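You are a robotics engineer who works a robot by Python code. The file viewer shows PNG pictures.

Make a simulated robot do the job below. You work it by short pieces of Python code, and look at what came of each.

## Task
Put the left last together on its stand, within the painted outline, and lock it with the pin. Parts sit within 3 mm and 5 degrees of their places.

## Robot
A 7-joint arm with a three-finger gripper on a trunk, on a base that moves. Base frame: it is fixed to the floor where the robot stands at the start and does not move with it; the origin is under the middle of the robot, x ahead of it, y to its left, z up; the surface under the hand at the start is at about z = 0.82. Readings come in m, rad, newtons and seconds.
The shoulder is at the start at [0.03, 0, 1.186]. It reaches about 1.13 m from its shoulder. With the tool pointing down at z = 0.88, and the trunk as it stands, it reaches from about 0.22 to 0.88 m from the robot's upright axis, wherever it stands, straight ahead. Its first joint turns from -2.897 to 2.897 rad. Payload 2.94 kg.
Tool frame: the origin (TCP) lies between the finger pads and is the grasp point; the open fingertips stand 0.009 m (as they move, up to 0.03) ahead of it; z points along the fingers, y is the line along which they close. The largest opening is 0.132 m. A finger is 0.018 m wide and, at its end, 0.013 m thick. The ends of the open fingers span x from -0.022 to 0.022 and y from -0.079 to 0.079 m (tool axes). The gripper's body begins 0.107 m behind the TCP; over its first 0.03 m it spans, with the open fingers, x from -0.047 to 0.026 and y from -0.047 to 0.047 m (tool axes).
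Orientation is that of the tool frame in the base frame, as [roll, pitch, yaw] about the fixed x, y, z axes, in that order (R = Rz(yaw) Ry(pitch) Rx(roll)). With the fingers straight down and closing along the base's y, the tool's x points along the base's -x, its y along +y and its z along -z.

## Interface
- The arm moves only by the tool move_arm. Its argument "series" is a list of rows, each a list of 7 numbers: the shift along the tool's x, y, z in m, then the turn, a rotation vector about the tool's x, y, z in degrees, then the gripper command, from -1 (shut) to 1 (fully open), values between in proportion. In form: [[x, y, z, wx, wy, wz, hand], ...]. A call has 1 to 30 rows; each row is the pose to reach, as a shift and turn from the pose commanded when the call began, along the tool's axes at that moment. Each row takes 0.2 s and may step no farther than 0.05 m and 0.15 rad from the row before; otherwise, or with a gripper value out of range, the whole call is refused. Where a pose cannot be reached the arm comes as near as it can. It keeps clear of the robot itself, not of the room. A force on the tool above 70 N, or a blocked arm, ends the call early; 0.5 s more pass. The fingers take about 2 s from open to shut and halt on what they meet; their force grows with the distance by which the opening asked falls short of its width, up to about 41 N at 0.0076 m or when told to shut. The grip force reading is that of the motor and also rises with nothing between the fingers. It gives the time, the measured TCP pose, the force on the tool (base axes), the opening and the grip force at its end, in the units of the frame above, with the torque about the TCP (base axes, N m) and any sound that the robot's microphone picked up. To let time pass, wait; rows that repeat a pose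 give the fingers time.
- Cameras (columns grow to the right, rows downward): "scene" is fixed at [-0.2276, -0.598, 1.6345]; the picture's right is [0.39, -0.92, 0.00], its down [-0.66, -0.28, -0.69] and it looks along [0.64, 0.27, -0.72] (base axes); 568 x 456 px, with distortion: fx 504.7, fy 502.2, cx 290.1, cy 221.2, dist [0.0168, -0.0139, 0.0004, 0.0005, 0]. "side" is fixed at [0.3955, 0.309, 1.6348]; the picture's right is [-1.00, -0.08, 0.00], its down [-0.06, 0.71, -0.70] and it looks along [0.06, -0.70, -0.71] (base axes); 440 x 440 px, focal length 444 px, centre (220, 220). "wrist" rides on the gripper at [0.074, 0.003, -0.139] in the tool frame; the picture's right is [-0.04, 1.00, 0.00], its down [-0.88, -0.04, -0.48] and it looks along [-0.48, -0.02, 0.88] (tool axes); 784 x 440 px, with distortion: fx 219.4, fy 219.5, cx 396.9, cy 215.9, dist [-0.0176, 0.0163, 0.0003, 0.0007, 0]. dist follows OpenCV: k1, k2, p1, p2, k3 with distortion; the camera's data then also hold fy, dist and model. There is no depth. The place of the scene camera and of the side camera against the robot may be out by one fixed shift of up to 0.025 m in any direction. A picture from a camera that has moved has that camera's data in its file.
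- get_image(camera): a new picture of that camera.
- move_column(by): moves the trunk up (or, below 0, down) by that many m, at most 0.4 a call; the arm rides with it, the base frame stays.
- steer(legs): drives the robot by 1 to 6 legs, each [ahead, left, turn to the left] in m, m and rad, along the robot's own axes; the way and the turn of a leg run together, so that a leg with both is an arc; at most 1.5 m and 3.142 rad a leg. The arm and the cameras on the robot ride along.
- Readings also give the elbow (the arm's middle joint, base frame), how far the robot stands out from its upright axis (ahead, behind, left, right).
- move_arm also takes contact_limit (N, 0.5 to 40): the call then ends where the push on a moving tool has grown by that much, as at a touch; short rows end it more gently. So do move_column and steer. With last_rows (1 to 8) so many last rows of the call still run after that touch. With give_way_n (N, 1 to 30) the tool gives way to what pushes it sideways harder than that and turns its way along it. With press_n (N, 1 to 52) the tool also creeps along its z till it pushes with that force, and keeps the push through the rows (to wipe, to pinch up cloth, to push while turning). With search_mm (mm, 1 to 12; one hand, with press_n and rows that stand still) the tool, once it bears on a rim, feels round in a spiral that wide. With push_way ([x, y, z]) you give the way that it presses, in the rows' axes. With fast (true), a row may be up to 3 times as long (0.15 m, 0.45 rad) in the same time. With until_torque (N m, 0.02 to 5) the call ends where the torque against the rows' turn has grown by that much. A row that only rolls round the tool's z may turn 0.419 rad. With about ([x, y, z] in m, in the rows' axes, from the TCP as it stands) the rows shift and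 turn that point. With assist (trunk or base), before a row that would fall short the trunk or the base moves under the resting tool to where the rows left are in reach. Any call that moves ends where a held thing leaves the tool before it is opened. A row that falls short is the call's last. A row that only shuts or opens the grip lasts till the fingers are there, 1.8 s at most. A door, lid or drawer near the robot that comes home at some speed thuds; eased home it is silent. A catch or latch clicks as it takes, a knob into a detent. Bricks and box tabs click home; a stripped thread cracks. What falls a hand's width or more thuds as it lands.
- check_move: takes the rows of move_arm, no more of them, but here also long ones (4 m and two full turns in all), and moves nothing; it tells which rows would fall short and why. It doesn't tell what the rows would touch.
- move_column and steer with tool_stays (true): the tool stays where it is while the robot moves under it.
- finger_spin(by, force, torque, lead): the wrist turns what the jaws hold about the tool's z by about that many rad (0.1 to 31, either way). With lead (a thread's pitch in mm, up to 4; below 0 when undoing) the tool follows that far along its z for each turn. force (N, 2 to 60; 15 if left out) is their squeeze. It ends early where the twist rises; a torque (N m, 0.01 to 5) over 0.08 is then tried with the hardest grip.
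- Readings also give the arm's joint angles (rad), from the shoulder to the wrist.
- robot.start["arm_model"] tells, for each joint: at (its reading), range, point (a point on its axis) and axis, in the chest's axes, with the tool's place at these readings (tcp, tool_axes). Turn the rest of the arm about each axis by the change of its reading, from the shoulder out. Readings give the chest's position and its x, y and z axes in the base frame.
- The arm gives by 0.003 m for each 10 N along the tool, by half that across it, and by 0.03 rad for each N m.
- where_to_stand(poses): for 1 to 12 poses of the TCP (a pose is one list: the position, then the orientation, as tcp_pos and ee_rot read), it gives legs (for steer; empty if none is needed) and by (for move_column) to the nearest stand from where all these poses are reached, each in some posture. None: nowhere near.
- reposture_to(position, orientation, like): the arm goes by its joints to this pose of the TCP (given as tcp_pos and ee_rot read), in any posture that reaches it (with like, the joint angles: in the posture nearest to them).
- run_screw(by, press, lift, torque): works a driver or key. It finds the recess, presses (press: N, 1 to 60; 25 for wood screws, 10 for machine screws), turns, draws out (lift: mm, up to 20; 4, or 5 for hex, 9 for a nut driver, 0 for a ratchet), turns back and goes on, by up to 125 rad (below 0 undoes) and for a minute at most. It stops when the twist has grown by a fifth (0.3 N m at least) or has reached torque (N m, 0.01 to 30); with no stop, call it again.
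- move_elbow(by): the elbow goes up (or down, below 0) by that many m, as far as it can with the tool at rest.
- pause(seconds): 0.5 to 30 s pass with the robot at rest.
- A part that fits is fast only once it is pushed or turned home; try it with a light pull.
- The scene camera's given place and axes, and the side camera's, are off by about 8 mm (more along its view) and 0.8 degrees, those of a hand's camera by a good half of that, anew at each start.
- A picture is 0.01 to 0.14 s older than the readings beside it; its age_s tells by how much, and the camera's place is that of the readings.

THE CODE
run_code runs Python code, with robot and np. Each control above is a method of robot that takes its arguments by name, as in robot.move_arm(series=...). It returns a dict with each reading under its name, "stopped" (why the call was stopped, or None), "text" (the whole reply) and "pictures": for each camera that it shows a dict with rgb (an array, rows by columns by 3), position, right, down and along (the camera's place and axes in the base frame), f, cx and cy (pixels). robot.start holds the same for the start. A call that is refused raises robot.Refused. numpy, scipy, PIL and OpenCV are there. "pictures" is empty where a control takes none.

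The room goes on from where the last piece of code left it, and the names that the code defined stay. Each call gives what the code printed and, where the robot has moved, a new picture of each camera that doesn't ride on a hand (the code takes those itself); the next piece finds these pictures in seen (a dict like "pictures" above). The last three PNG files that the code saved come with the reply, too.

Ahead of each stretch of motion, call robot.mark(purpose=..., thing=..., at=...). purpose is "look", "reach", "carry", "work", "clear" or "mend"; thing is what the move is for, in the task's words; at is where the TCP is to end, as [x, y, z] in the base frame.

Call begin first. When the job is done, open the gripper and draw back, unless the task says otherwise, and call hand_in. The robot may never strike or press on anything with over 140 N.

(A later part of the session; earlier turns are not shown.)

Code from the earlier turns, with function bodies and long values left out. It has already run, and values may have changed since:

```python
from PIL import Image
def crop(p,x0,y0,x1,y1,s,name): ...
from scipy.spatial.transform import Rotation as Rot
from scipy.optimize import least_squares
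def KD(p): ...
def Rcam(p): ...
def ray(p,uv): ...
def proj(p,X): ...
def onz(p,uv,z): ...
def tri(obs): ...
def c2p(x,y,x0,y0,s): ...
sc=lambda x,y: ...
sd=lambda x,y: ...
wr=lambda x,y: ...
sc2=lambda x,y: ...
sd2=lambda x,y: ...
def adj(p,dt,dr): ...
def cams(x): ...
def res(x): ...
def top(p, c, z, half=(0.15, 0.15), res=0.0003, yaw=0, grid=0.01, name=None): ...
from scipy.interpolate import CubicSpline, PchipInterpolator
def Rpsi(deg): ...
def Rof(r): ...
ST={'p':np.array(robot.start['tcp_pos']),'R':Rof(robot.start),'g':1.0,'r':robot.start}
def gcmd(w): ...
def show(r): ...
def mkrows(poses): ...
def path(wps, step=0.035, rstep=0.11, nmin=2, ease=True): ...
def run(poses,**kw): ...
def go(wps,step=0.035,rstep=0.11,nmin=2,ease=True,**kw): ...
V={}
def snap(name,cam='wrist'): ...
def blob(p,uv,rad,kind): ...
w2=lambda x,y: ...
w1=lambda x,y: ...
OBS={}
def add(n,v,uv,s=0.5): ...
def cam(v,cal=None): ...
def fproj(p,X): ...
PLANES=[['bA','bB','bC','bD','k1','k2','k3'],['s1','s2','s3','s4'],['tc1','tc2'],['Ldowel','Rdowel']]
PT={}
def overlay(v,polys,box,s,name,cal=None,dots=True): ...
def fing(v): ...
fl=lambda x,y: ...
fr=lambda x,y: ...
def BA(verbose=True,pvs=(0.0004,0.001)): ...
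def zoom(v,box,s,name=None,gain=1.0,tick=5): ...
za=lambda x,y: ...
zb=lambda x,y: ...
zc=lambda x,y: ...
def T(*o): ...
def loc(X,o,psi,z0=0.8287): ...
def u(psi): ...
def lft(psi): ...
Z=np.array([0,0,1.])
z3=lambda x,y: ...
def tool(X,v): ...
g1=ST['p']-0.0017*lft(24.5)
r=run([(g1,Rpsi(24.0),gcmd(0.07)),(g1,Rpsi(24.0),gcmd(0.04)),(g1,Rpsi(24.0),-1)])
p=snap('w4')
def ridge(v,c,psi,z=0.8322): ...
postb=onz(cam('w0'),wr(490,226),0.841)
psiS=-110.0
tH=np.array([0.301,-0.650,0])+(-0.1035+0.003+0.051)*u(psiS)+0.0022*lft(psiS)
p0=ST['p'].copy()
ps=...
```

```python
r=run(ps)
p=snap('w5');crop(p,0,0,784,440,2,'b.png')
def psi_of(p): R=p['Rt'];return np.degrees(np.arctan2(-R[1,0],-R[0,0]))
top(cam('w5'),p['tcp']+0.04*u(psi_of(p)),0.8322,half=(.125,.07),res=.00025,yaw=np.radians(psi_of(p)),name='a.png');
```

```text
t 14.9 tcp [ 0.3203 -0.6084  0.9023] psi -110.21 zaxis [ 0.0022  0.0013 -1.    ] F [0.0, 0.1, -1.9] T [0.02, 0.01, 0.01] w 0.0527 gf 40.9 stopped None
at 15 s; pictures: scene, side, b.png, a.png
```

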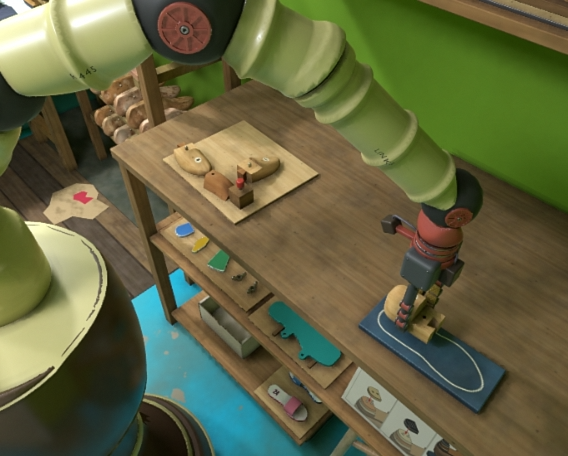

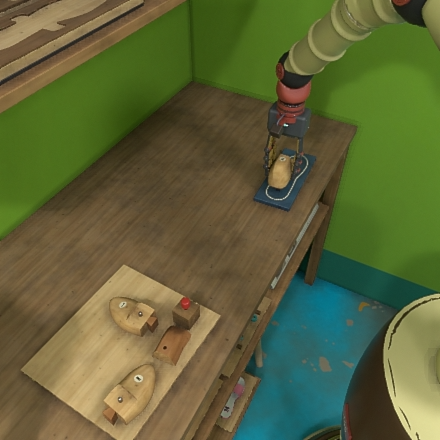

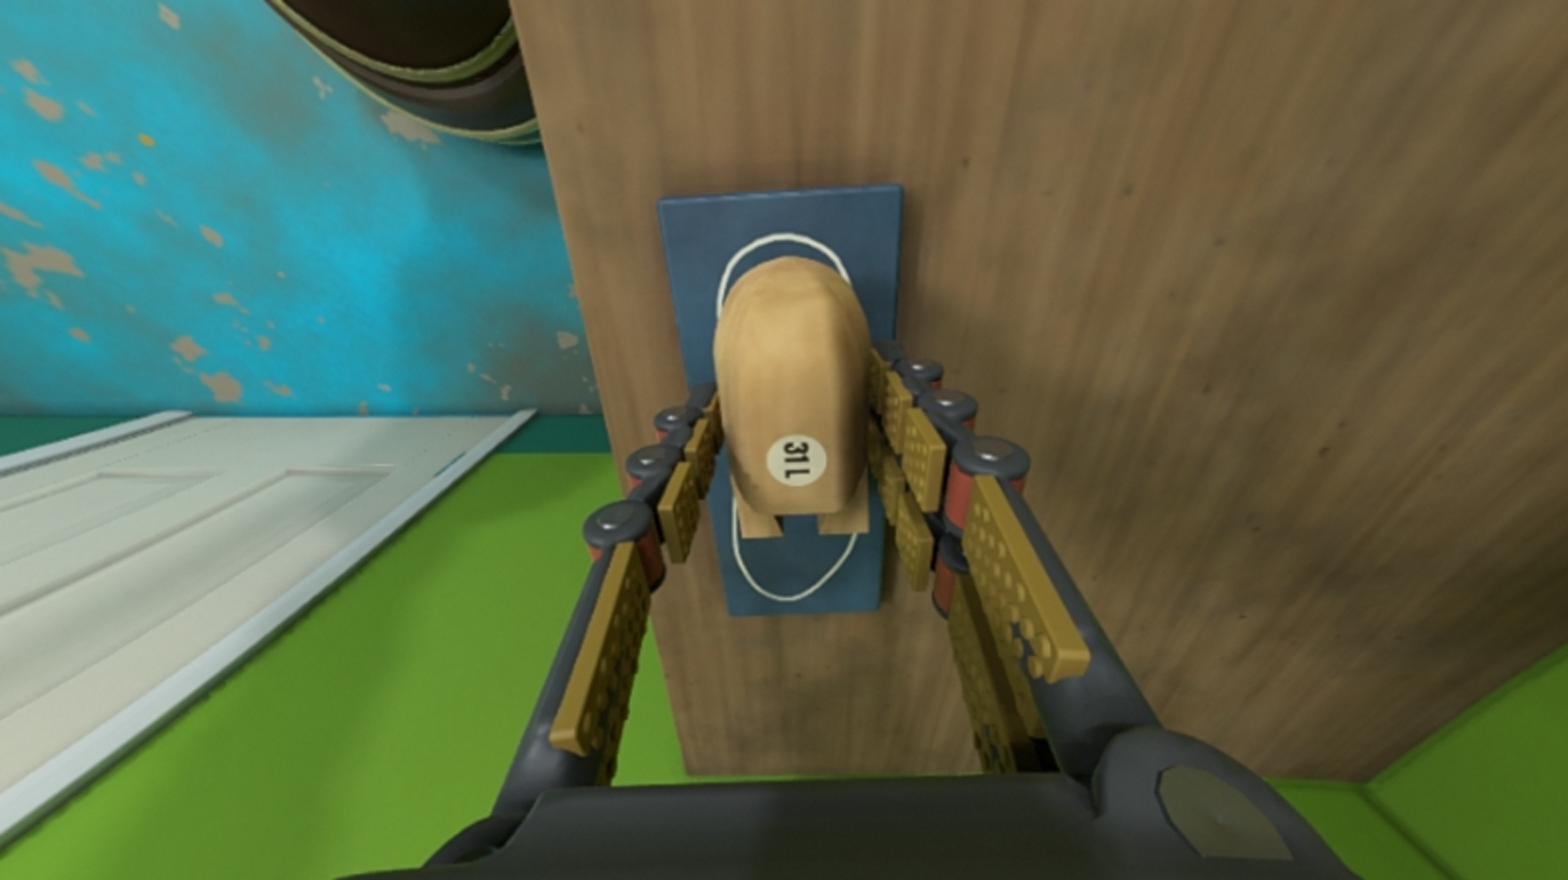

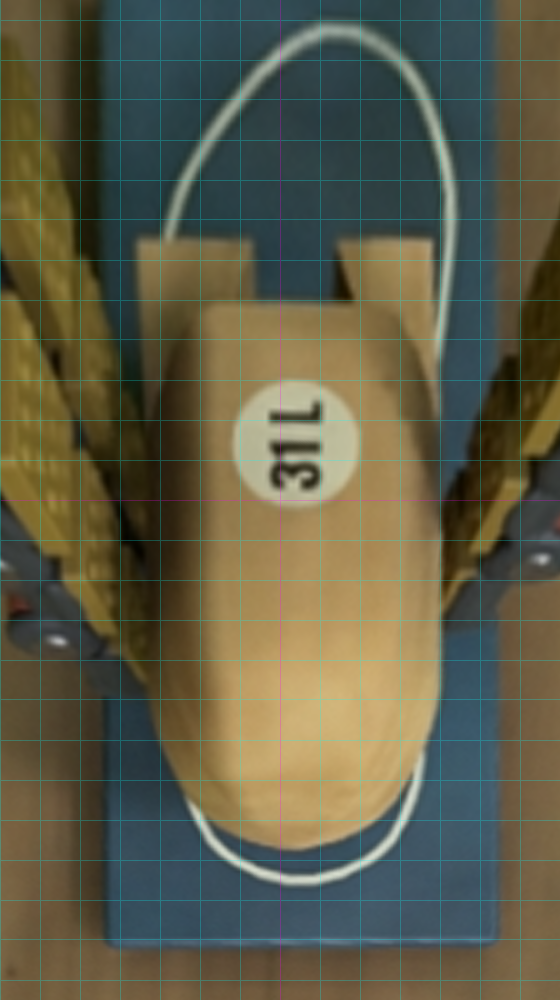

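```python
from scipy.ndimage import map_coordinates
from scipy.spatial import cKDTree
# initial outline in stand coords (a along, b left) from the rectified w0 picture
pp=np.array([(232,950),(180,938),(140,905),(117,850),(113,780),(113,680),(108,560),(95,470),(87,385),(100,300),(130,235),(175,170),(220,125),(265,104),(310,122),(350,165),(375,230),(383,300),(372,400),(352,480),(342,545),(346,640),(350,740),(348,850),(325,905),(285,937),(232,950)],float)
ab=np.c_[0.135-pp[:,1]*.00025,0.06-pp[:,0]*.00025]
s_=np.r_[0,np.cumsum(np.linalg.norm(np.diff(ab,axis=0),axis=1))];cs=CubicSpline(s_,ab,bc_type='periodic')
ss=np.linspace(0,s_[-1],240,endpoint=False);OL=cs(ss);TN=cs(ss,1);TN/=np.linalg.norm(TN,axis=1)[:,None];NN=np.c_[-TN[:,1],TN[:,0]]
def ridgepts(v,c,psi,z=0.8322,w=0.005):
    p=cam(v);g=p['rgb'][...,0].astype(float);bl=p['rgb'][...,2].astype(float);t=np.linspace(-w,w,61);out=[];ok=[]
    for q,n in zip(OL,NN):
        Q=q+t[:,None]*n;X=np.r_[c[:2],z]+Q[:,:1]*u(psi)+Q[:,1:]*lft(psi);uv=fproj(p,X)
        f=map_coordinates(g,[uv[:,1],uv[:,0]],order=3);b=map_coordinates(bl,[uv[:,1],uv[:,0]],order=3)
        i=f.argmax();lo=max(f[:6].mean(),f[-6:].mean());wv=np.clip(f-(lo+f[i])/2,0,None)
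        good=f[i]-lo>60 and b[0]>f[0]+8 and b[-1]>f[-1]+8
        tt=(wv*t).sum()/max(wv.sum(),1e-9);Qq=q+tt*n;out.append(np.r_[c[:2],z]+Qq[0]*u(psi)+Qq[1]*lft(psi));ok.append(good)
    return np.array(out),np.array(ok)
RP={v:ridgepts(v,(0.301,-0.650),-110) for v in('w0','s2','d2','w5')}
print({v:RP[v][1].sum() for v in RP})
def reg(A,B,ok,scale=True):
    # similarity that takes curve A onto the seen points of B
    c=A.mean(0)
    def tf(x,X): return (Rot.from_euler('z',x[2]).apply((np.atleast_2d(X)-c))*(1+x[3]*scale))+c+[x[0],x[1],0]
    def f(x):
        A2=tf(x,A)[:,:2];Ta=np.roll(A2,-2,0)-np.roll(A2,2,0);Ta/=np.linalg.norm(Ta,axis=1)[:,None]
        d,i=cKDTree(A2).query(B[ok,:2]);e=B[ok,:2]-A2[i];return np.r_[(e[:,0]*Ta[i,1]-e[:,1]*Ta[i,0])*1000,x[3]]
    o=least_squares(f,np.zeros(4),loss='soft_l1',f_scale=.3,x_scale=.001);print('reg',o.x,np.std(o.fun));return lambda X:tf(o.x,X)
TF={v:reg(RP[v][0],*RP['w5']) for v in('w0','s2','d2')}
p=V['w5'];ps5=psi_of(p)
for v in TF:
    L=np.array([loc(x,p['tcp'],ps5) for x in TF[v](RP[v][0])])
    s=[]
    for a in(-30,-20,-10,0,10,20,30,40,50):
        l=L[L[:,1]>-5];r_=L[L[:,1]<-5];l=l[np.argsort(l[:,0])];r_=r_[np.argsort(r_[:,0])]
        yl,yr=np.interp(a,l[:,0],l[:,1]),np.interp(a,r_[:,0],r_[:,1]);s.append((a,round((yl+yr)/2,1),round(yl-yr,1)))
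    print(v,L[:,0].min(),L[:,0].max(),np.array(s).tolist())
a=zoom('w0',(232,100,256,124),20);b=zoom('s2',(388,310,412,334),20);c=zoom('d2',(267,175,291,199),20)
Image.fromarray(np.hstack([a,b,c])).save('a.png')
```

```text
{'w0': np.int64(240), 's2': np.int64(240), 'd2': np.int64(176), 'w5': np.int64(55)}
reg [-0.0042 -0.0015 -0.0004  0.0093] 0.08709006741767022
reg [-0.0037 -0.0027  0.0032  0.0053] 0.10089229387159714
reg [-0.0041 -0.003  -0.0015  0.0123] 0.3523615145542162
w0 -55.17034652718363 157.76550868895944 [[-30.0, -5.4, 57.7], [-20.0, -5.4, 59.4], [-10.0, -5.2, 59.3], [0.0, -5.1, 59.7], [10.0, -5.1, 59.6], [20.0, -4.9, 59.5], [30.0, -4.5, 59.0], [40.0, -3.9, 59.1], [50.0, -3.3, 59.9]]
s2 -55.14063932489664 157.4593707087519 [[-30.0, -5.4, 57.2], [-20.0, -5.2, 59.1], [-10.0, -5.3, 59.0], [0.0, -5.2, 59.2], [10.0, -5.0, 59.0], [20.0, -5.0, 59.0], [30.0, -4.2, 58.8], [40.0, -3.6, 58.4], [50.0, -3.2, 59.6]]
d2 -55.67447656950694 158.71875906827358 [[-30.0, -5.1, 58.0], [-20.0, -5.2, 59.9], [-10.0, -5.3, 59.6], [0.0, -5.4, 59.6], [10.0, -5.3, 60.1], [20.0, -5.1, 60.2], [30.0, -4.6, 59.7], [40.0, -4.2, 59.5], [50.0, -3.5, 60.4]]
at 15 s; pictures: a.png
```

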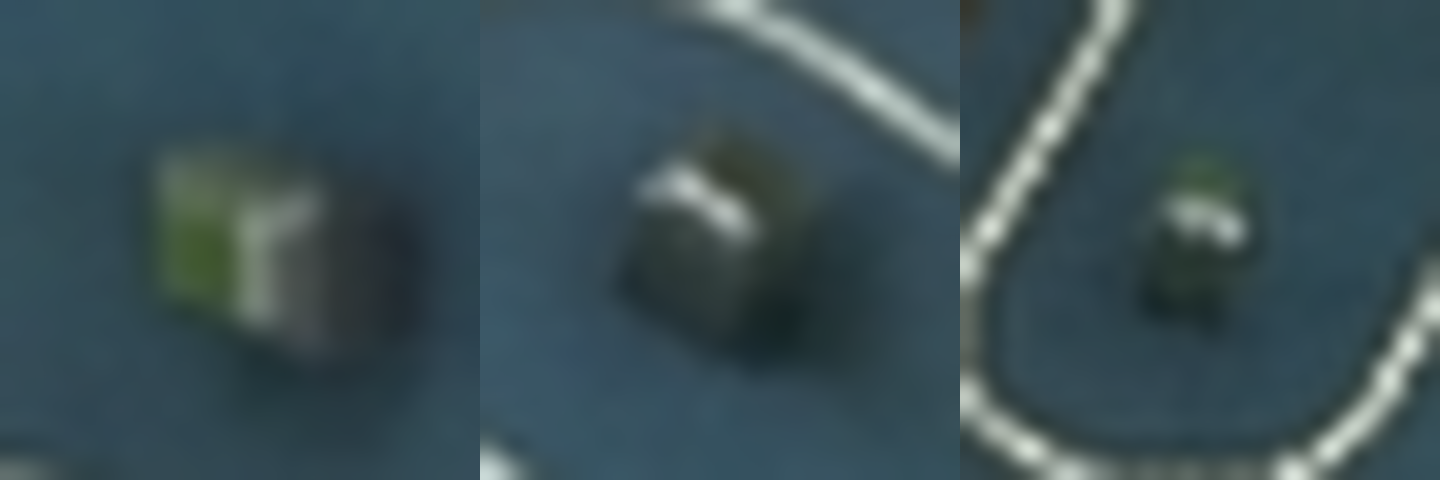

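```python
# outline points as shared features: heel end, toe end, and fixed fractions via the registered curves
ref=TF['s2'](RP['s2'][0])
def inv_apply(v,X):
    A=RP[v][0];B=TF[v](A);M=np.linalg.lstsq(np.c_[B[:,:2],np.ones(len(B))],A[:,:2],rcond=None)[0]
    return np.r_[np.r_[X[:2],1]@M,0.8322]
ok5=np.where(RP['w5'][1])[0];sel=ok5[np.linspace(0,len(ok5)-1,8).astype(int)];print(sel)
pl=[]
for j,i in enumerate(sel):
    n='_o%d'%j;pl.append(n);add(n,'w5',fproj(cam('w5'),ref[i])[0],.3)
    for v,s in(('w0',.25),('s2',.25),('d2',.35)): add(n,v,fproj(cam(v),inv_apply(v,ref[i]))[0],s)
for k in('s1','s2','s3','s4'): OBS.pop(k,None)
PLANES[1]=pl
BA(False);print([PT[n][2] for n in pl],PT['k1'],PT['Hlabel'],PT['tc1'])
zS=np.mean([PT[n][2] for n in pl])
RP2={v:ridgepts(v,(0.299,-0.652),-110,z=zS,w=.006) for v in('w0','s2','w5')}
tf=reg(RP2['s2'][0],*RP2['w5']);OUT=tf(RP2['s2'][0])
L=np.array([loc(x,p['tcp'],ps5) for x in OUT]);s=[]
for a in(-30,-20,-10,0,10,20,30,40,50):
    l=L[L[:,1]>-5];r_=L[L[:,1]<-5];l=l[np.argsort(l[:,0])];r_=r_[np.argsort(r_[:,0])]
    yl,yr=np.interp(a,l[:,0],l[:,1]),np.interp(a,r_[:,0],r_[:,1]);s.append((a,round((yl+yr)/2,1),round(yl-yr,1)))
print(L[:,0].min(),L[:,0].max(),np.array(s).tolist())
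def box(c,psi,hx,hy,z0,z1):
    q=[np.r_[c[:2],z]+a*hx*u(psi)+b*hy*lft(psi) for z in(z0,z1) for a,b in((1,1),(1,-1),(-1,-1),(-1,1),(1,1))]
    return [q[:5],q[5:]]
c=p['tcp']-0.0150*u(ps5)-0.0052*lft(ps5);B=box(c,-110,.006,.006,zS,zS+.016)
Image.fromarray(np.hstack([overlay('w0',B,(232,100,256,124),20,None),overlay('s2',B,(388,310,412,334),20,None),overlay('d2',B,(267,175,291,199),20,None)])).save('a.png')
top(cam('w5'),p['tcp'],p['tcp'][2]-0.037+0.012,half=(.07,.06),res=.00015,yaw=np.radians(ps5),name='b.png');
```

```text
[  0   7  94 102 109 117 231 239]
cost 31.5459738636353 n 164
wrist [-0.0051 -0.0022  0.0094 -0.0118  0.0057  0.0051] [0.0005 0.0003 0.0012 0.0015 0.0017 0.0012] [-0.0001  0.0008]
s [ 0.0021  0.0013  0.0047 -0.005   0.0011 -0.0056] d [ 0.0056  0.0082 -0.0098 -0.0001  0.0065  0.0076]
tips [[0.3, 0.5], [0.1, -0.1], [-0.1, -0.0], [-0.5, 0.7], [0.0, 0.1], [-0.1, -0.0]]
w0 [-0.0005  0.0001  0.0001  0.0003  0.001  -0.0006]
w1 [ 0.0002 -0.      0.0002  0.0002 -0.0004 -0.0005]
w2 [ 0.0002  0.0005 -0.0001  0.0002 -0.0006  0.0004]
w3 [-0.0003 -0.0006 -0.0002 -0.0004  0.0002  0.0005]
w5 [ 0.0004  0.0001 -0.0001  0.0002 -0.0005  0.0002]
[np.float64(0.8347680085175354), np.float64(0.8347585384333631), np.float64(0.8347420673397992), np.float64(0.8347391560164777), np.float64(0.8347374352498587), np.float64(0.8347374153751554), np.float64(0.8347798545174776), np.float64(0.8347695312803101)] [ 0.6161 -0.0955  0.828 ] [ 0.6733 -0.0651  0.895 ] [0.566  0.2348 0.8201]
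reg [ 0.0006  0.0013 -0.0032  0.0142] 0.12456248292350237
-59.584491238034445 154.05743145613357 [[-30.0, -4.4, 58.9], [-20.0, -4.4, 59.5], [-10.0, -4.2, 59.3], [0.0, -4.4, 59.4], [10.0, -4.2, 59.5], [20.0, -3.9, 58.9], [30.0, -3.5, 59.0], [40.0, -2.7, 59.1], [50.0, -2.8, 60.6]]
at 15 s; pictures: a.png, b.png
```

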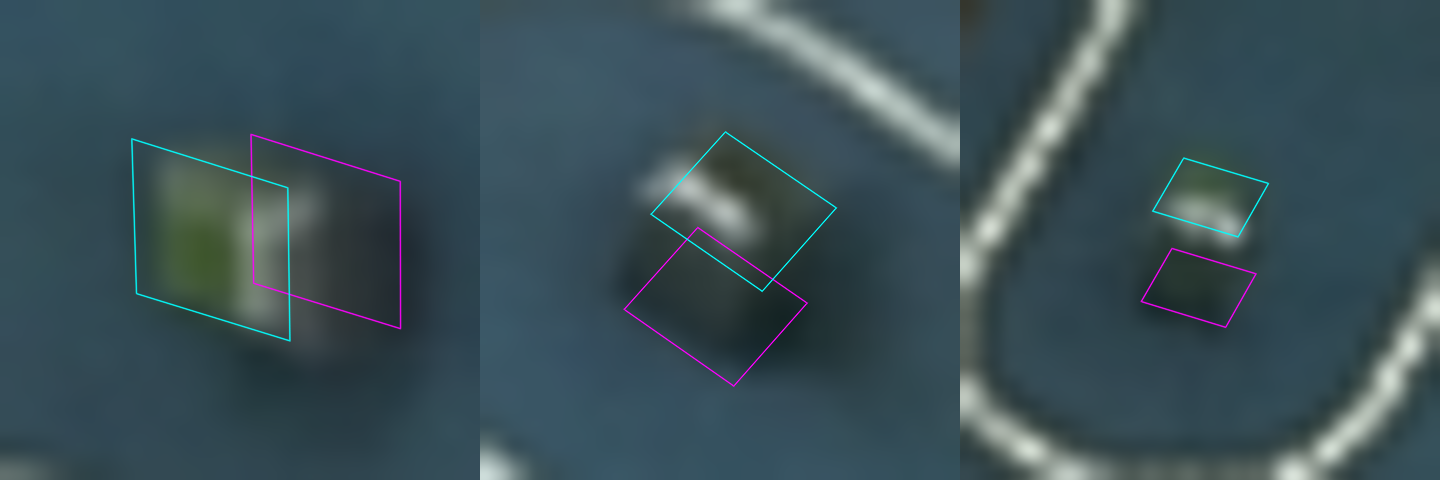

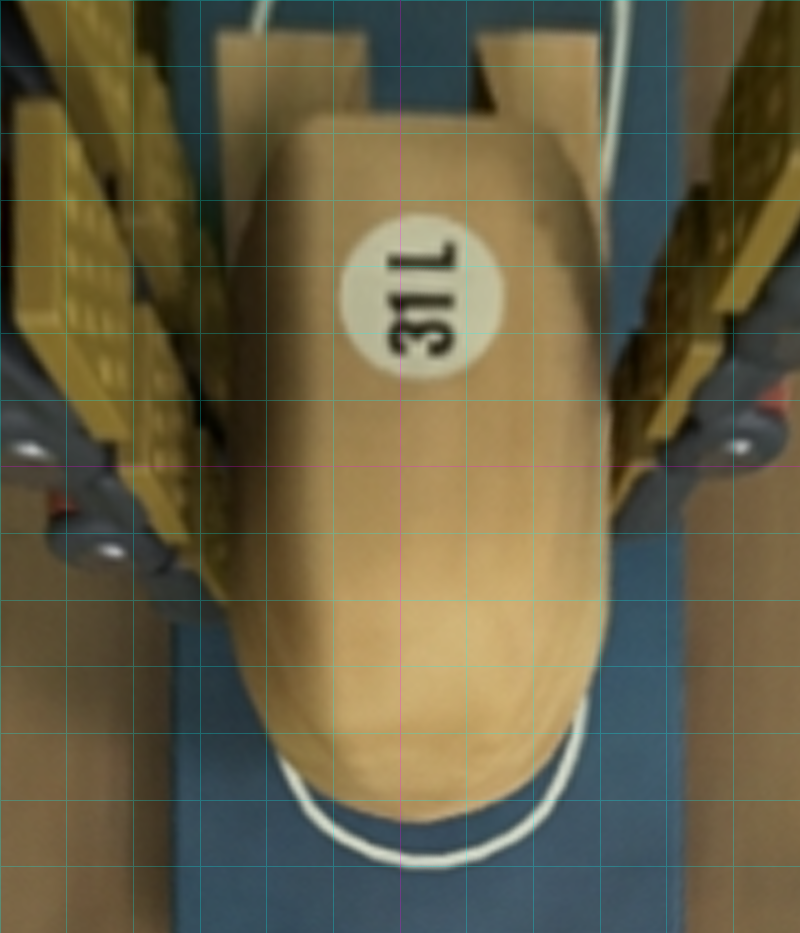

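```python
for v in ['w0','w1','w2','w3','w4','w5']:
    p=V[v];Rc=p['Rt'].T@Rcam(p)
    if v=='w0':R0=Rc
    print(v,(p['position']-p['tcp'])@p['Rt']*1000,Rot.from_matrix(Rc@R0.T).as_rotvec()*1000,p['age_s'])
a=zoom('w4',(340,115,455,280),6);b=zoom('w5',(340,115,455,280),6)
Image.fromarray(np.hstack([a,b])).save('a.png')
r=robot.get_image(camera='wrist');print(r.keys());print(r['text']);q=r['pictures']['wrist'];print(q['position'],V['w5']['position'],V['w5']['tcp'])
```

```text
w0 [  74.0819    2.8393 -140.0505] [0. 0. 0.] 0.036
w1 [  75.4392    3.2481 -138.7019] [ 0.9192  1.1252 -1.4408] 0.022
w2 [  74.7972    2.9496 -139.5205] [-1.1008  1.301   3.2348] 0.021
w3 [  74.1451    4.6364 -139.1918] [0.5024 2.0754 3.1001] 0.026
w4 [  74.0725    3.5841 -139.5371] [1.257  1.4179 1.4393] 0.052
w5 [  74.5391    0.4766 -138.2506] [-0.9444  1.0815  0.9655] 0.022
dict_keys(['stopped', 'text', 'taken', 'pictures'])
taken
[ 0.3462 -0.5388  1.0407] [ 0.3462 -0.5388  1.0407] [ 0.3203 -0.6084  0.9023]
at 15 s; pictures: a.png
```

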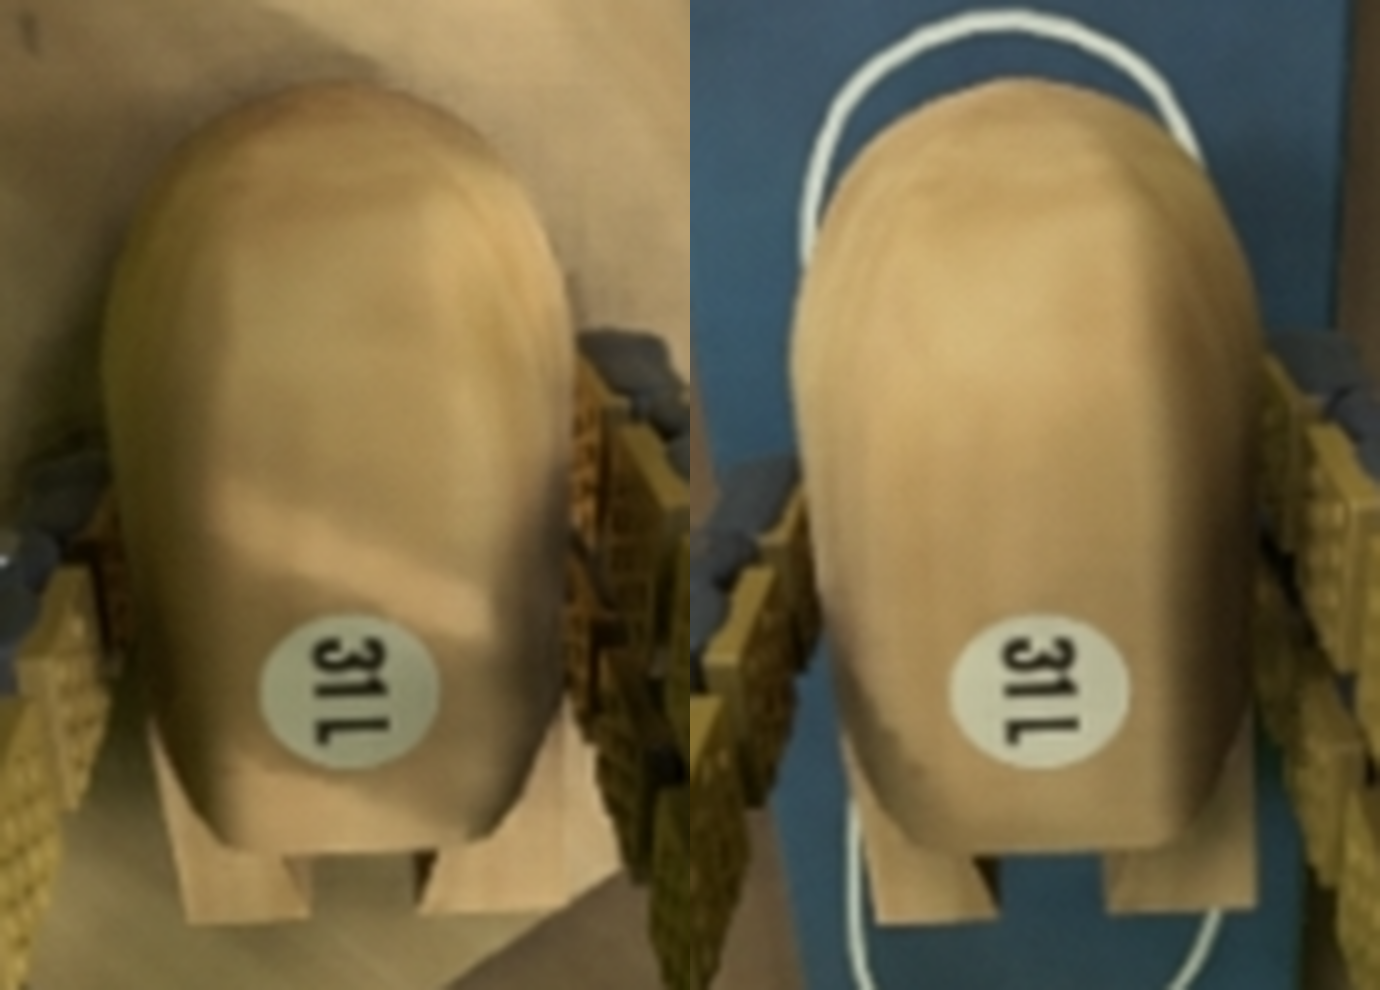

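```python
MT=np.array([.0743,.003,-.1392]);MR=Rot.from_matrix([V[v]['Rt'].T@Rcam(V[v]) for v in ['w0','w1','w2','w3','w4','w5']]).mean().as_matrix()
def fix(p):
    if 'tcp_read' not in p: p['tcp_read']=p['tcp'];p['Rt_read']=p['Rt']
    p['Rt']=Rcam(p)@MR.T;p['tcp']=np.array(p['position'])-p['Rt']@MT
for v in ['w0','w1','w2','w3','w4','w5']: fix(V[v])
def snap(name,cam='wrist'):
    r=robot.get_image(camera=cam);p=dict(r['pictures'][cam]);rr=ST['r']
    p['tcp']=np.array(rr['tcp_pos']);p['Rt']=Rof(rr);p['width']=rr['width'];fix(p);V[name]=p
    print(name,'cam tcp',p['tcp'],'psi %.2f'%psi_of(p),'z',p['Rt'][:,2]);return p
BA(False,pvs=(0.0002,0.0005));print(PT['_o0'],PT['k1'],PT['tc1'])
BA(False,pvs=(0.001,0.002));print(PT['_o0'],PT['k1'],PT['tc1'])
```

```text
cost 35.02870705778852 n 164
wrist [-0.0039 -0.0019  0.0105 -0.0115  0.0042  0.0038] [0.0004 0.0003 0.0011 0.001  0.0012 0.0009] [-0.0001  0.0006]
s [ 0.0033  0.0016  0.0027 -0.0057  0.0008 -0.004 ] d [ 0.0039  0.0076 -0.011  -0.      0.0063  0.0095]
tips [[0.2, 0.6], [0.0, 0.0], [-0.2, -0.3], [-0.5, 0.5], [0.0, -0.1], [-0.1, -0.1]]
w0 [-0.0002  0.     -0.0001  0.      0.0006 -0.0003]
w1 [ 0.0002 -0.0001  0.0001 -0.     -0.0003 -0.0003]
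w2 [ 0.0001  0.0004  0.      0.0005 -0.0003  0.0003]
w3 [-0.0002 -0.0003 -0.     -0.0003  0.0002  0.0001]
w5 [ 0.0001 -0.     -0.      0.     -0.0001  0.0001]
[ 0.3359 -0.5533  0.8346] [ 0.6152 -0.0954  0.8273] [0.5647 0.2342 0.8198]
cost 22.238414661443446 n 164
wrist [-0.0041 -0.0016  0.0111 -0.0091  0.0026  0.0032] [0.0005 0.0004 0.0012 0.0022 0.0025 0.0018] [-0.0002  0.0003]
s [ 0.0021  0.0025  0.0024 -0.0066 -0.0002 -0.0049] d [ 0.0045  0.0076 -0.012  -0.0005  0.0059  0.0089]
tips [[0.2, 0.3], [0.0, -0.2], [0.0, -0.4], [-0.4, 0.5], [0.1, -0.0], [-0.1, 0.1]]
w0 [-0.0008  0.0002 -0.0002  0.001   0.0007 -0.0013]
w1 [ 0.0003 -0.0001  0.0003  0.0004  0.0004 -0.0009]
w2 [ 0.      0.0006 -0.0002 -0.0006 -0.0008  0.0007]
w3 [-0.0001 -0.0009  0.0001  0.0001  0.0003  0.0014]
w5 [ 0.0006  0.0001 -0.0001  0.0001 -0.0005 -0.0002]
[ 0.3361 -0.5536  0.8339] [ 0.6157 -0.0957  0.8272] [0.5652 0.234  0.8184]
at 15 s; pictures: none, as the robot has not moved
```

```python
BA(False,pvs=(0.0004,0.0008));zS=np.mean([PT[n][2] for n in pl]);zB=PT['k1'][2];print(zS,zB)
p=V['w5'];ps5=psi_of(p)
RPs=ridgepts('s2',(0.301,-0.650),-110,z=zS,w=.007)
# seed the close view from the fitted shared points
c5=np.array([0.301,-0.650,0])+(PT['_o0']-RP['w0'][0][0])*[1,1,0];RP5=ridgepts('w5',c5,-110,z=zS,w=.005);print(RPs[1].sum(),RP5[1].sum())
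tf=reg(RPs[0],*RP5);OUT=tf(RPs[0])
L=np.array([loc(x,p['tcp'],ps5) for x in OUT]);s=[]
for a in(-30,-20,-10,0,10,20,30,40,50):
    l=L[L[:,1]>-3];r_=L[L[:,1]<-3];l=l[np.argsort(l[:,0])];r_=r_[np.argsort(r_[:,0])]
    yl,yr=np.interp(a,l[:,0],l[:,1]),np.interp(a,r_[:,0],r_[:,1]);s.append((a,round((yl+yr)/2,1),round(yl-yr,1)))
print(ps5,L[:,0].min(),L[:,0].max(),np.array(s).tolist())
hb=V['w4']['tcp'][2]-zB;print('bottom below tcp',hb,p['tcp'])
z5=lambda x,y:c2p(x-690,y,340,115,6)
for n,uv,h in [('rear',z5(1035,77),.010),('sideR',z5(790,370),.022),('sideL',z5(1266,370),.022),('hR',z5(877,922),.032),('hL',z5(1258,910),.032),('mR',z5(999,918),.032),('mL',z5(1108,914),.032)]:
    print(n,loc(onz(cam('w5'),uv,p['tcp'][2]-hb+h),p['tcp'],ps5))
```

```text
cost 27.72674836002873 n 164
wrist [-0.0041 -0.0018  0.0107 -0.0109  0.0042  0.0035] [0.0005 0.0003 0.0012 0.0014 0.0016 0.0012] [-0.0002  0.0005]
s [ 0.0027  0.0018  0.0028 -0.0059  0.0006 -0.0044] d [ 0.0044  0.0077 -0.0117 -0.0004  0.0064  0.0091]
tips [[0.2, 0.5], [0.0, -0.0], [-0.1, -0.4], [-0.4, 0.5], [0.1, -0.1], [-0.1, -0.0]]
w0 [-0.0004  0.0001 -0.0001  0.0002  0.0007 -0.0005]
w1 [ 0.0003 -0.0001  0.0002  0.0001 -0.0003 -0.0004]
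w2 [ 0.0002  0.0005 -0.0001  0.0002 -0.0004  0.0004]
w3 [-0.0003 -0.0005  0.     -0.0002  0.0002  0.0003]
w5 [ 0.0002 -0.     -0.     -0.     -0.0002  0.0001]
0.8341847843647585 0.8272998658421653
240 85
reg [-0.0002 -0.0001 -0.0006  0.001 ] 0.1563324141833784
-110.19940517974324 -56.790214163227 153.7830134902499 [[-30.0, -2.5, 57.4], [-20.0, -2.2, 58.7], [-10.0, -2.3, 58.6], [0.0, -2.3, 58.6], [10.0, -2.2, 58.4], [20.0, -1.8, 58.2], [30.0, -1.3, 58.2], [40.0, -0.6, 58.2], [50.0, -0.5, 59.5]]
bottom below tcp 0.038323614416347906 [ 0.3182 -0.6074  0.9014]
rear [-53.303    2.4453  44.327 ]
sideR [-24.8568 -26.9187  56.327 ]
sideL [-22.0628  27.2321  56.327 ]
hR [ 48.0208 -23.6138  66.327 ]
hL [48.9101 27.0328 66.327 ]
mR [48.265  -7.3805 66.327 ]
mL [48.4205  7.1062 66.327 ]
at 15 s; pictures: none, as the robot has not moved
```

```python
c0=ST['p']-0.0010*u(-110)-0.0024*lft(-110);R0=ST['R']
r=run([(c0-Z*d,R0,-1) for d in (0.005,0.009,0.013,0.017,0.021,0.025,0.028,0.031,0.033)],contact_limit=8)
p=snap('w6');zoom('w6',(310,100,490,300),6,'b.png');V['s6']=robot.get_image(camera='scene')['pictures']['scene'];zoom('s6',(355,265,465,365),9,'a.png');
```

```text
time_s: 17.6
tcp_pos: [0.3176, -0.606, 0.8706]
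ee_rot: [3.14, 0.0, 1.216]
contact_force: [2.8, -1.8, -0.2]
ft_torque: [-0.03, -0.04, 0.02]
width: 0.0527
grip_force: 40.6
joint angles: [1.131, 0.667, 0.449, 1.295, 0.005, 0.724, 0.789]
elbow: [0.1803, -0.3256, 1.4226]
joints allow a turn about the tool's z of: [2.094, -3.665]
trunk travel left (down, up): [-0.25, 0.29]
robot x, y, heading: [-0.0028, -0.0007, 0.004]
stands out: [0.376, 0.27, 0.27, 0.67]
chest position: [0.0039, -0.0053, 1.1851]
chest axes: [[1.0, 0.0, -0.0032], [0.0, 1.0, 0.0044], [0.0032, -0.0044, 1.0]]
stopped in row 9: the force on the tool changed by as much as was asked; the commanded pose now lies on the row's line, as far along as the tool got
t 17.6 tcp [ 0.3176 -0.606   0.8706] psi -110.33 zaxis [ 0.0015 -0.0006 -1.    ] F [2.8, -1.8, -0.2] T [-0.03, -0.04, 0.02] w 0.0527 gf 40.6 stopped stopped in row 9: the force on the tool changed by as much as was asked; the commanded pose now lies on the row's line, as far along as the tool got
w6 cam tcp [ 0.3173 -0.6058  0.8703] psi -110.23 z [ 0.006  -0.0002 -1.    ]
at 18 s; pictures: scene, side, b.png, a.png
```

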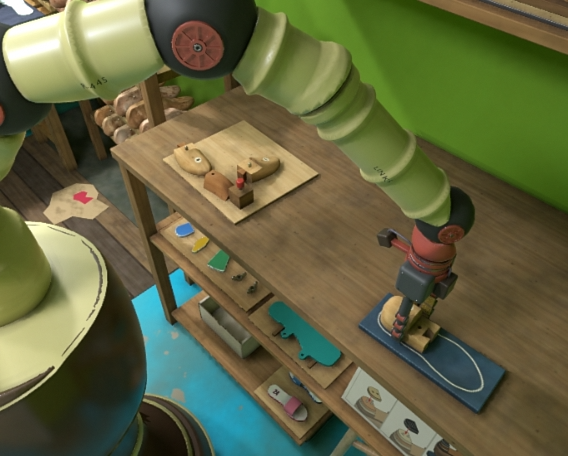

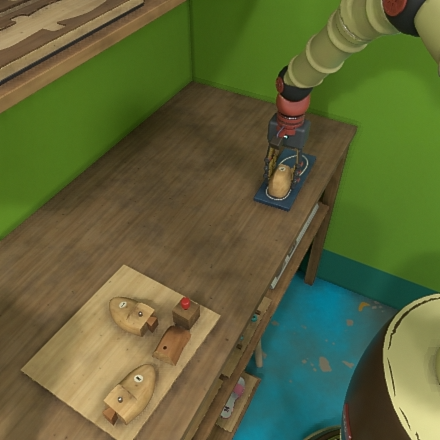

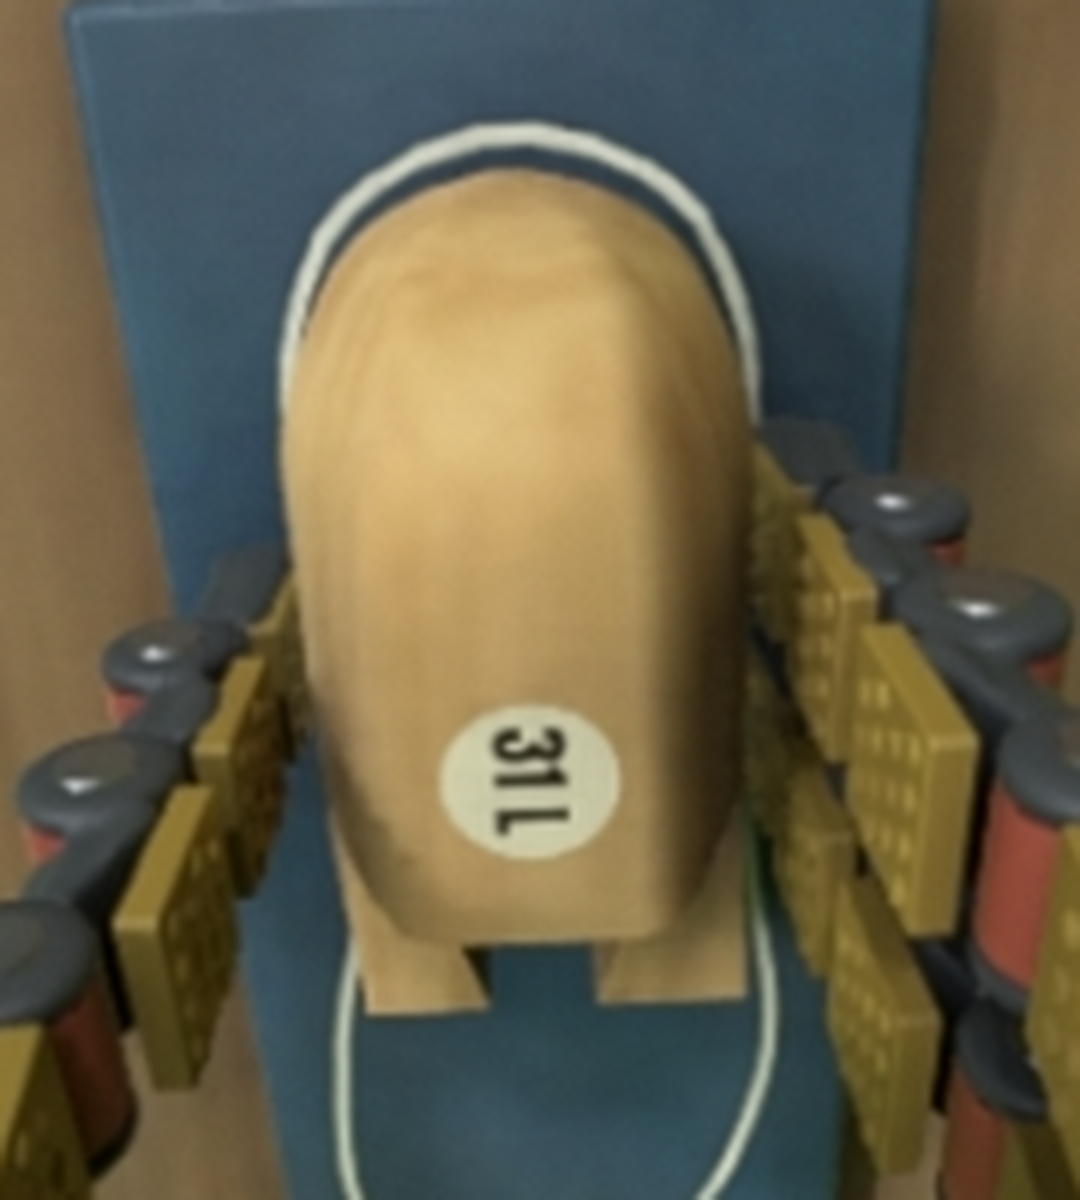

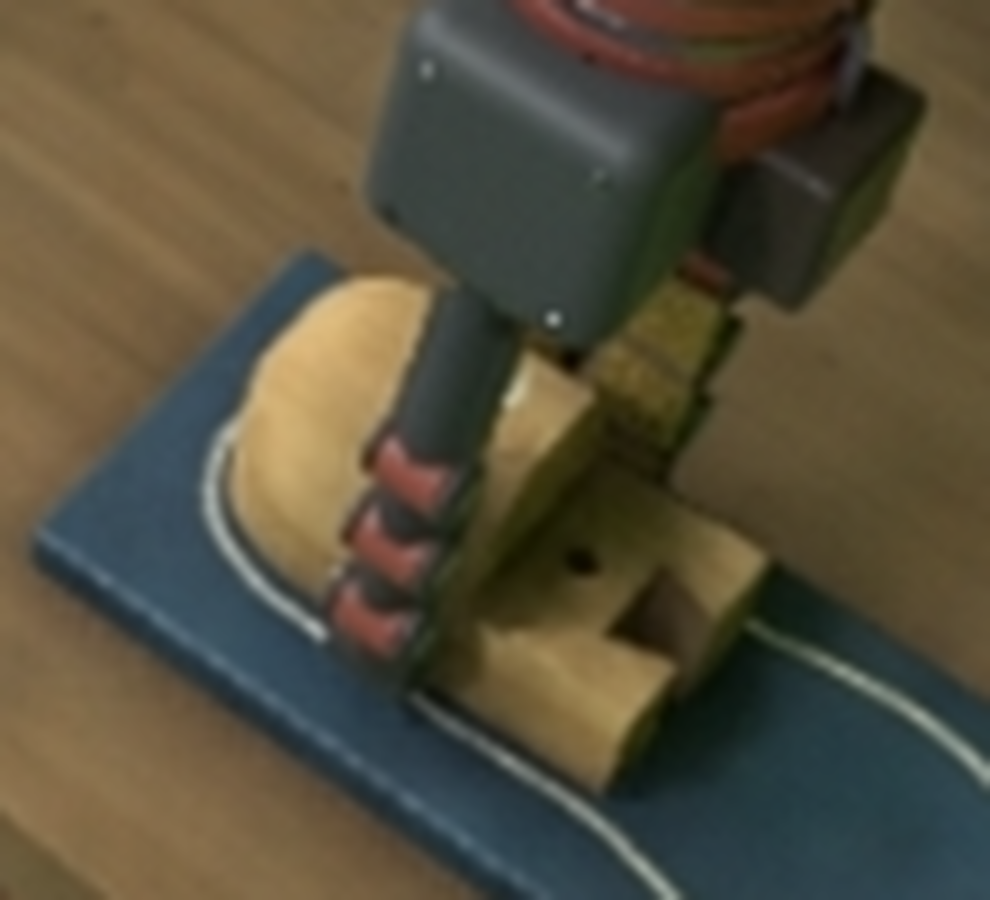

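```python
robot.mark(purpose='work',thing='heel part of the last',at=ST['p'].tolist())
r=run([(ST['p'],ST['R'],-1)]*4,press_n=14)
p=snap('w7')
```

```text
time_s: 18.6
tcp_pos: [0.3176, -0.606, 0.8706]
ee_rot: [3.14, 0.0, 1.216]
contact_force: [2.2, 0.3, 13.5]
mean force: [2.46, -0.54, 8.69]
ft_torque: [0.14, 0.01, 0.05]
width: 0.0527
grip_force: 41.3
joint angles: [1.131, 0.675, 0.445, 1.288, 0.005, 0.728, 0.791]
elbow: [0.1826, -0.3261, 1.421]
joints allow a turn about the tool's z of: [2.094, -3.665]
trunk travel left (down, up): [-0.25, 0.29]
robot x, y, heading: [-0.0028, -0.0007, 0.004]
stands out: [0.376, 0.27, 0.27, 0.671]
chest position: [0.0034, -0.0033, 1.1854]
chest axes: [[1.0, 0.0001, -0.0024], [0.0, 1.0, 0.0026], [0.0024, -0.0026, 1.0]]
t 18.6 tcp [ 0.3176 -0.606   0.8706] psi -110.33 zaxis [ 0.0015 -0.0006 -1.    ] F [2.2, 0.3, 13.5] T [0.14, 0.01, 0.05] w 0.0527 gf 41.3 stopped None
w7 cam tcp [ 0.3174 -0.6059  0.8703] psi -110.24 z [ 0.0056 -0.     -1.    ]
at 19 s; pictures: scene, side
```

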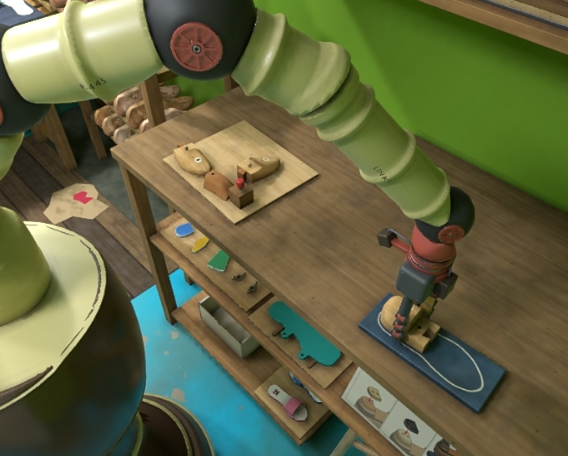

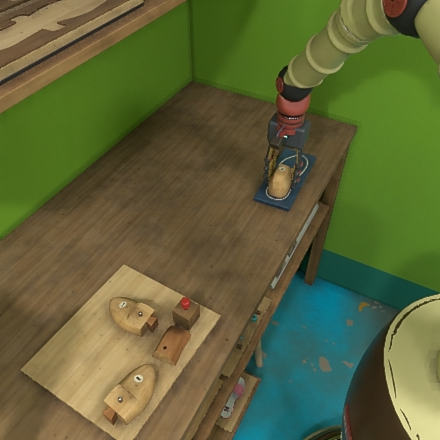

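```python
ST['p']=ST['p']-Z*0.004
zoom('w2',(292,88,388,190),11,'a.png');zoom('d0',(104,290,164,342),18,'b.png');zoom('w1',(368,172,432,240),15,'c.png');
```

```text
at 19 s; pictures: a.png, b.png, c.png
```

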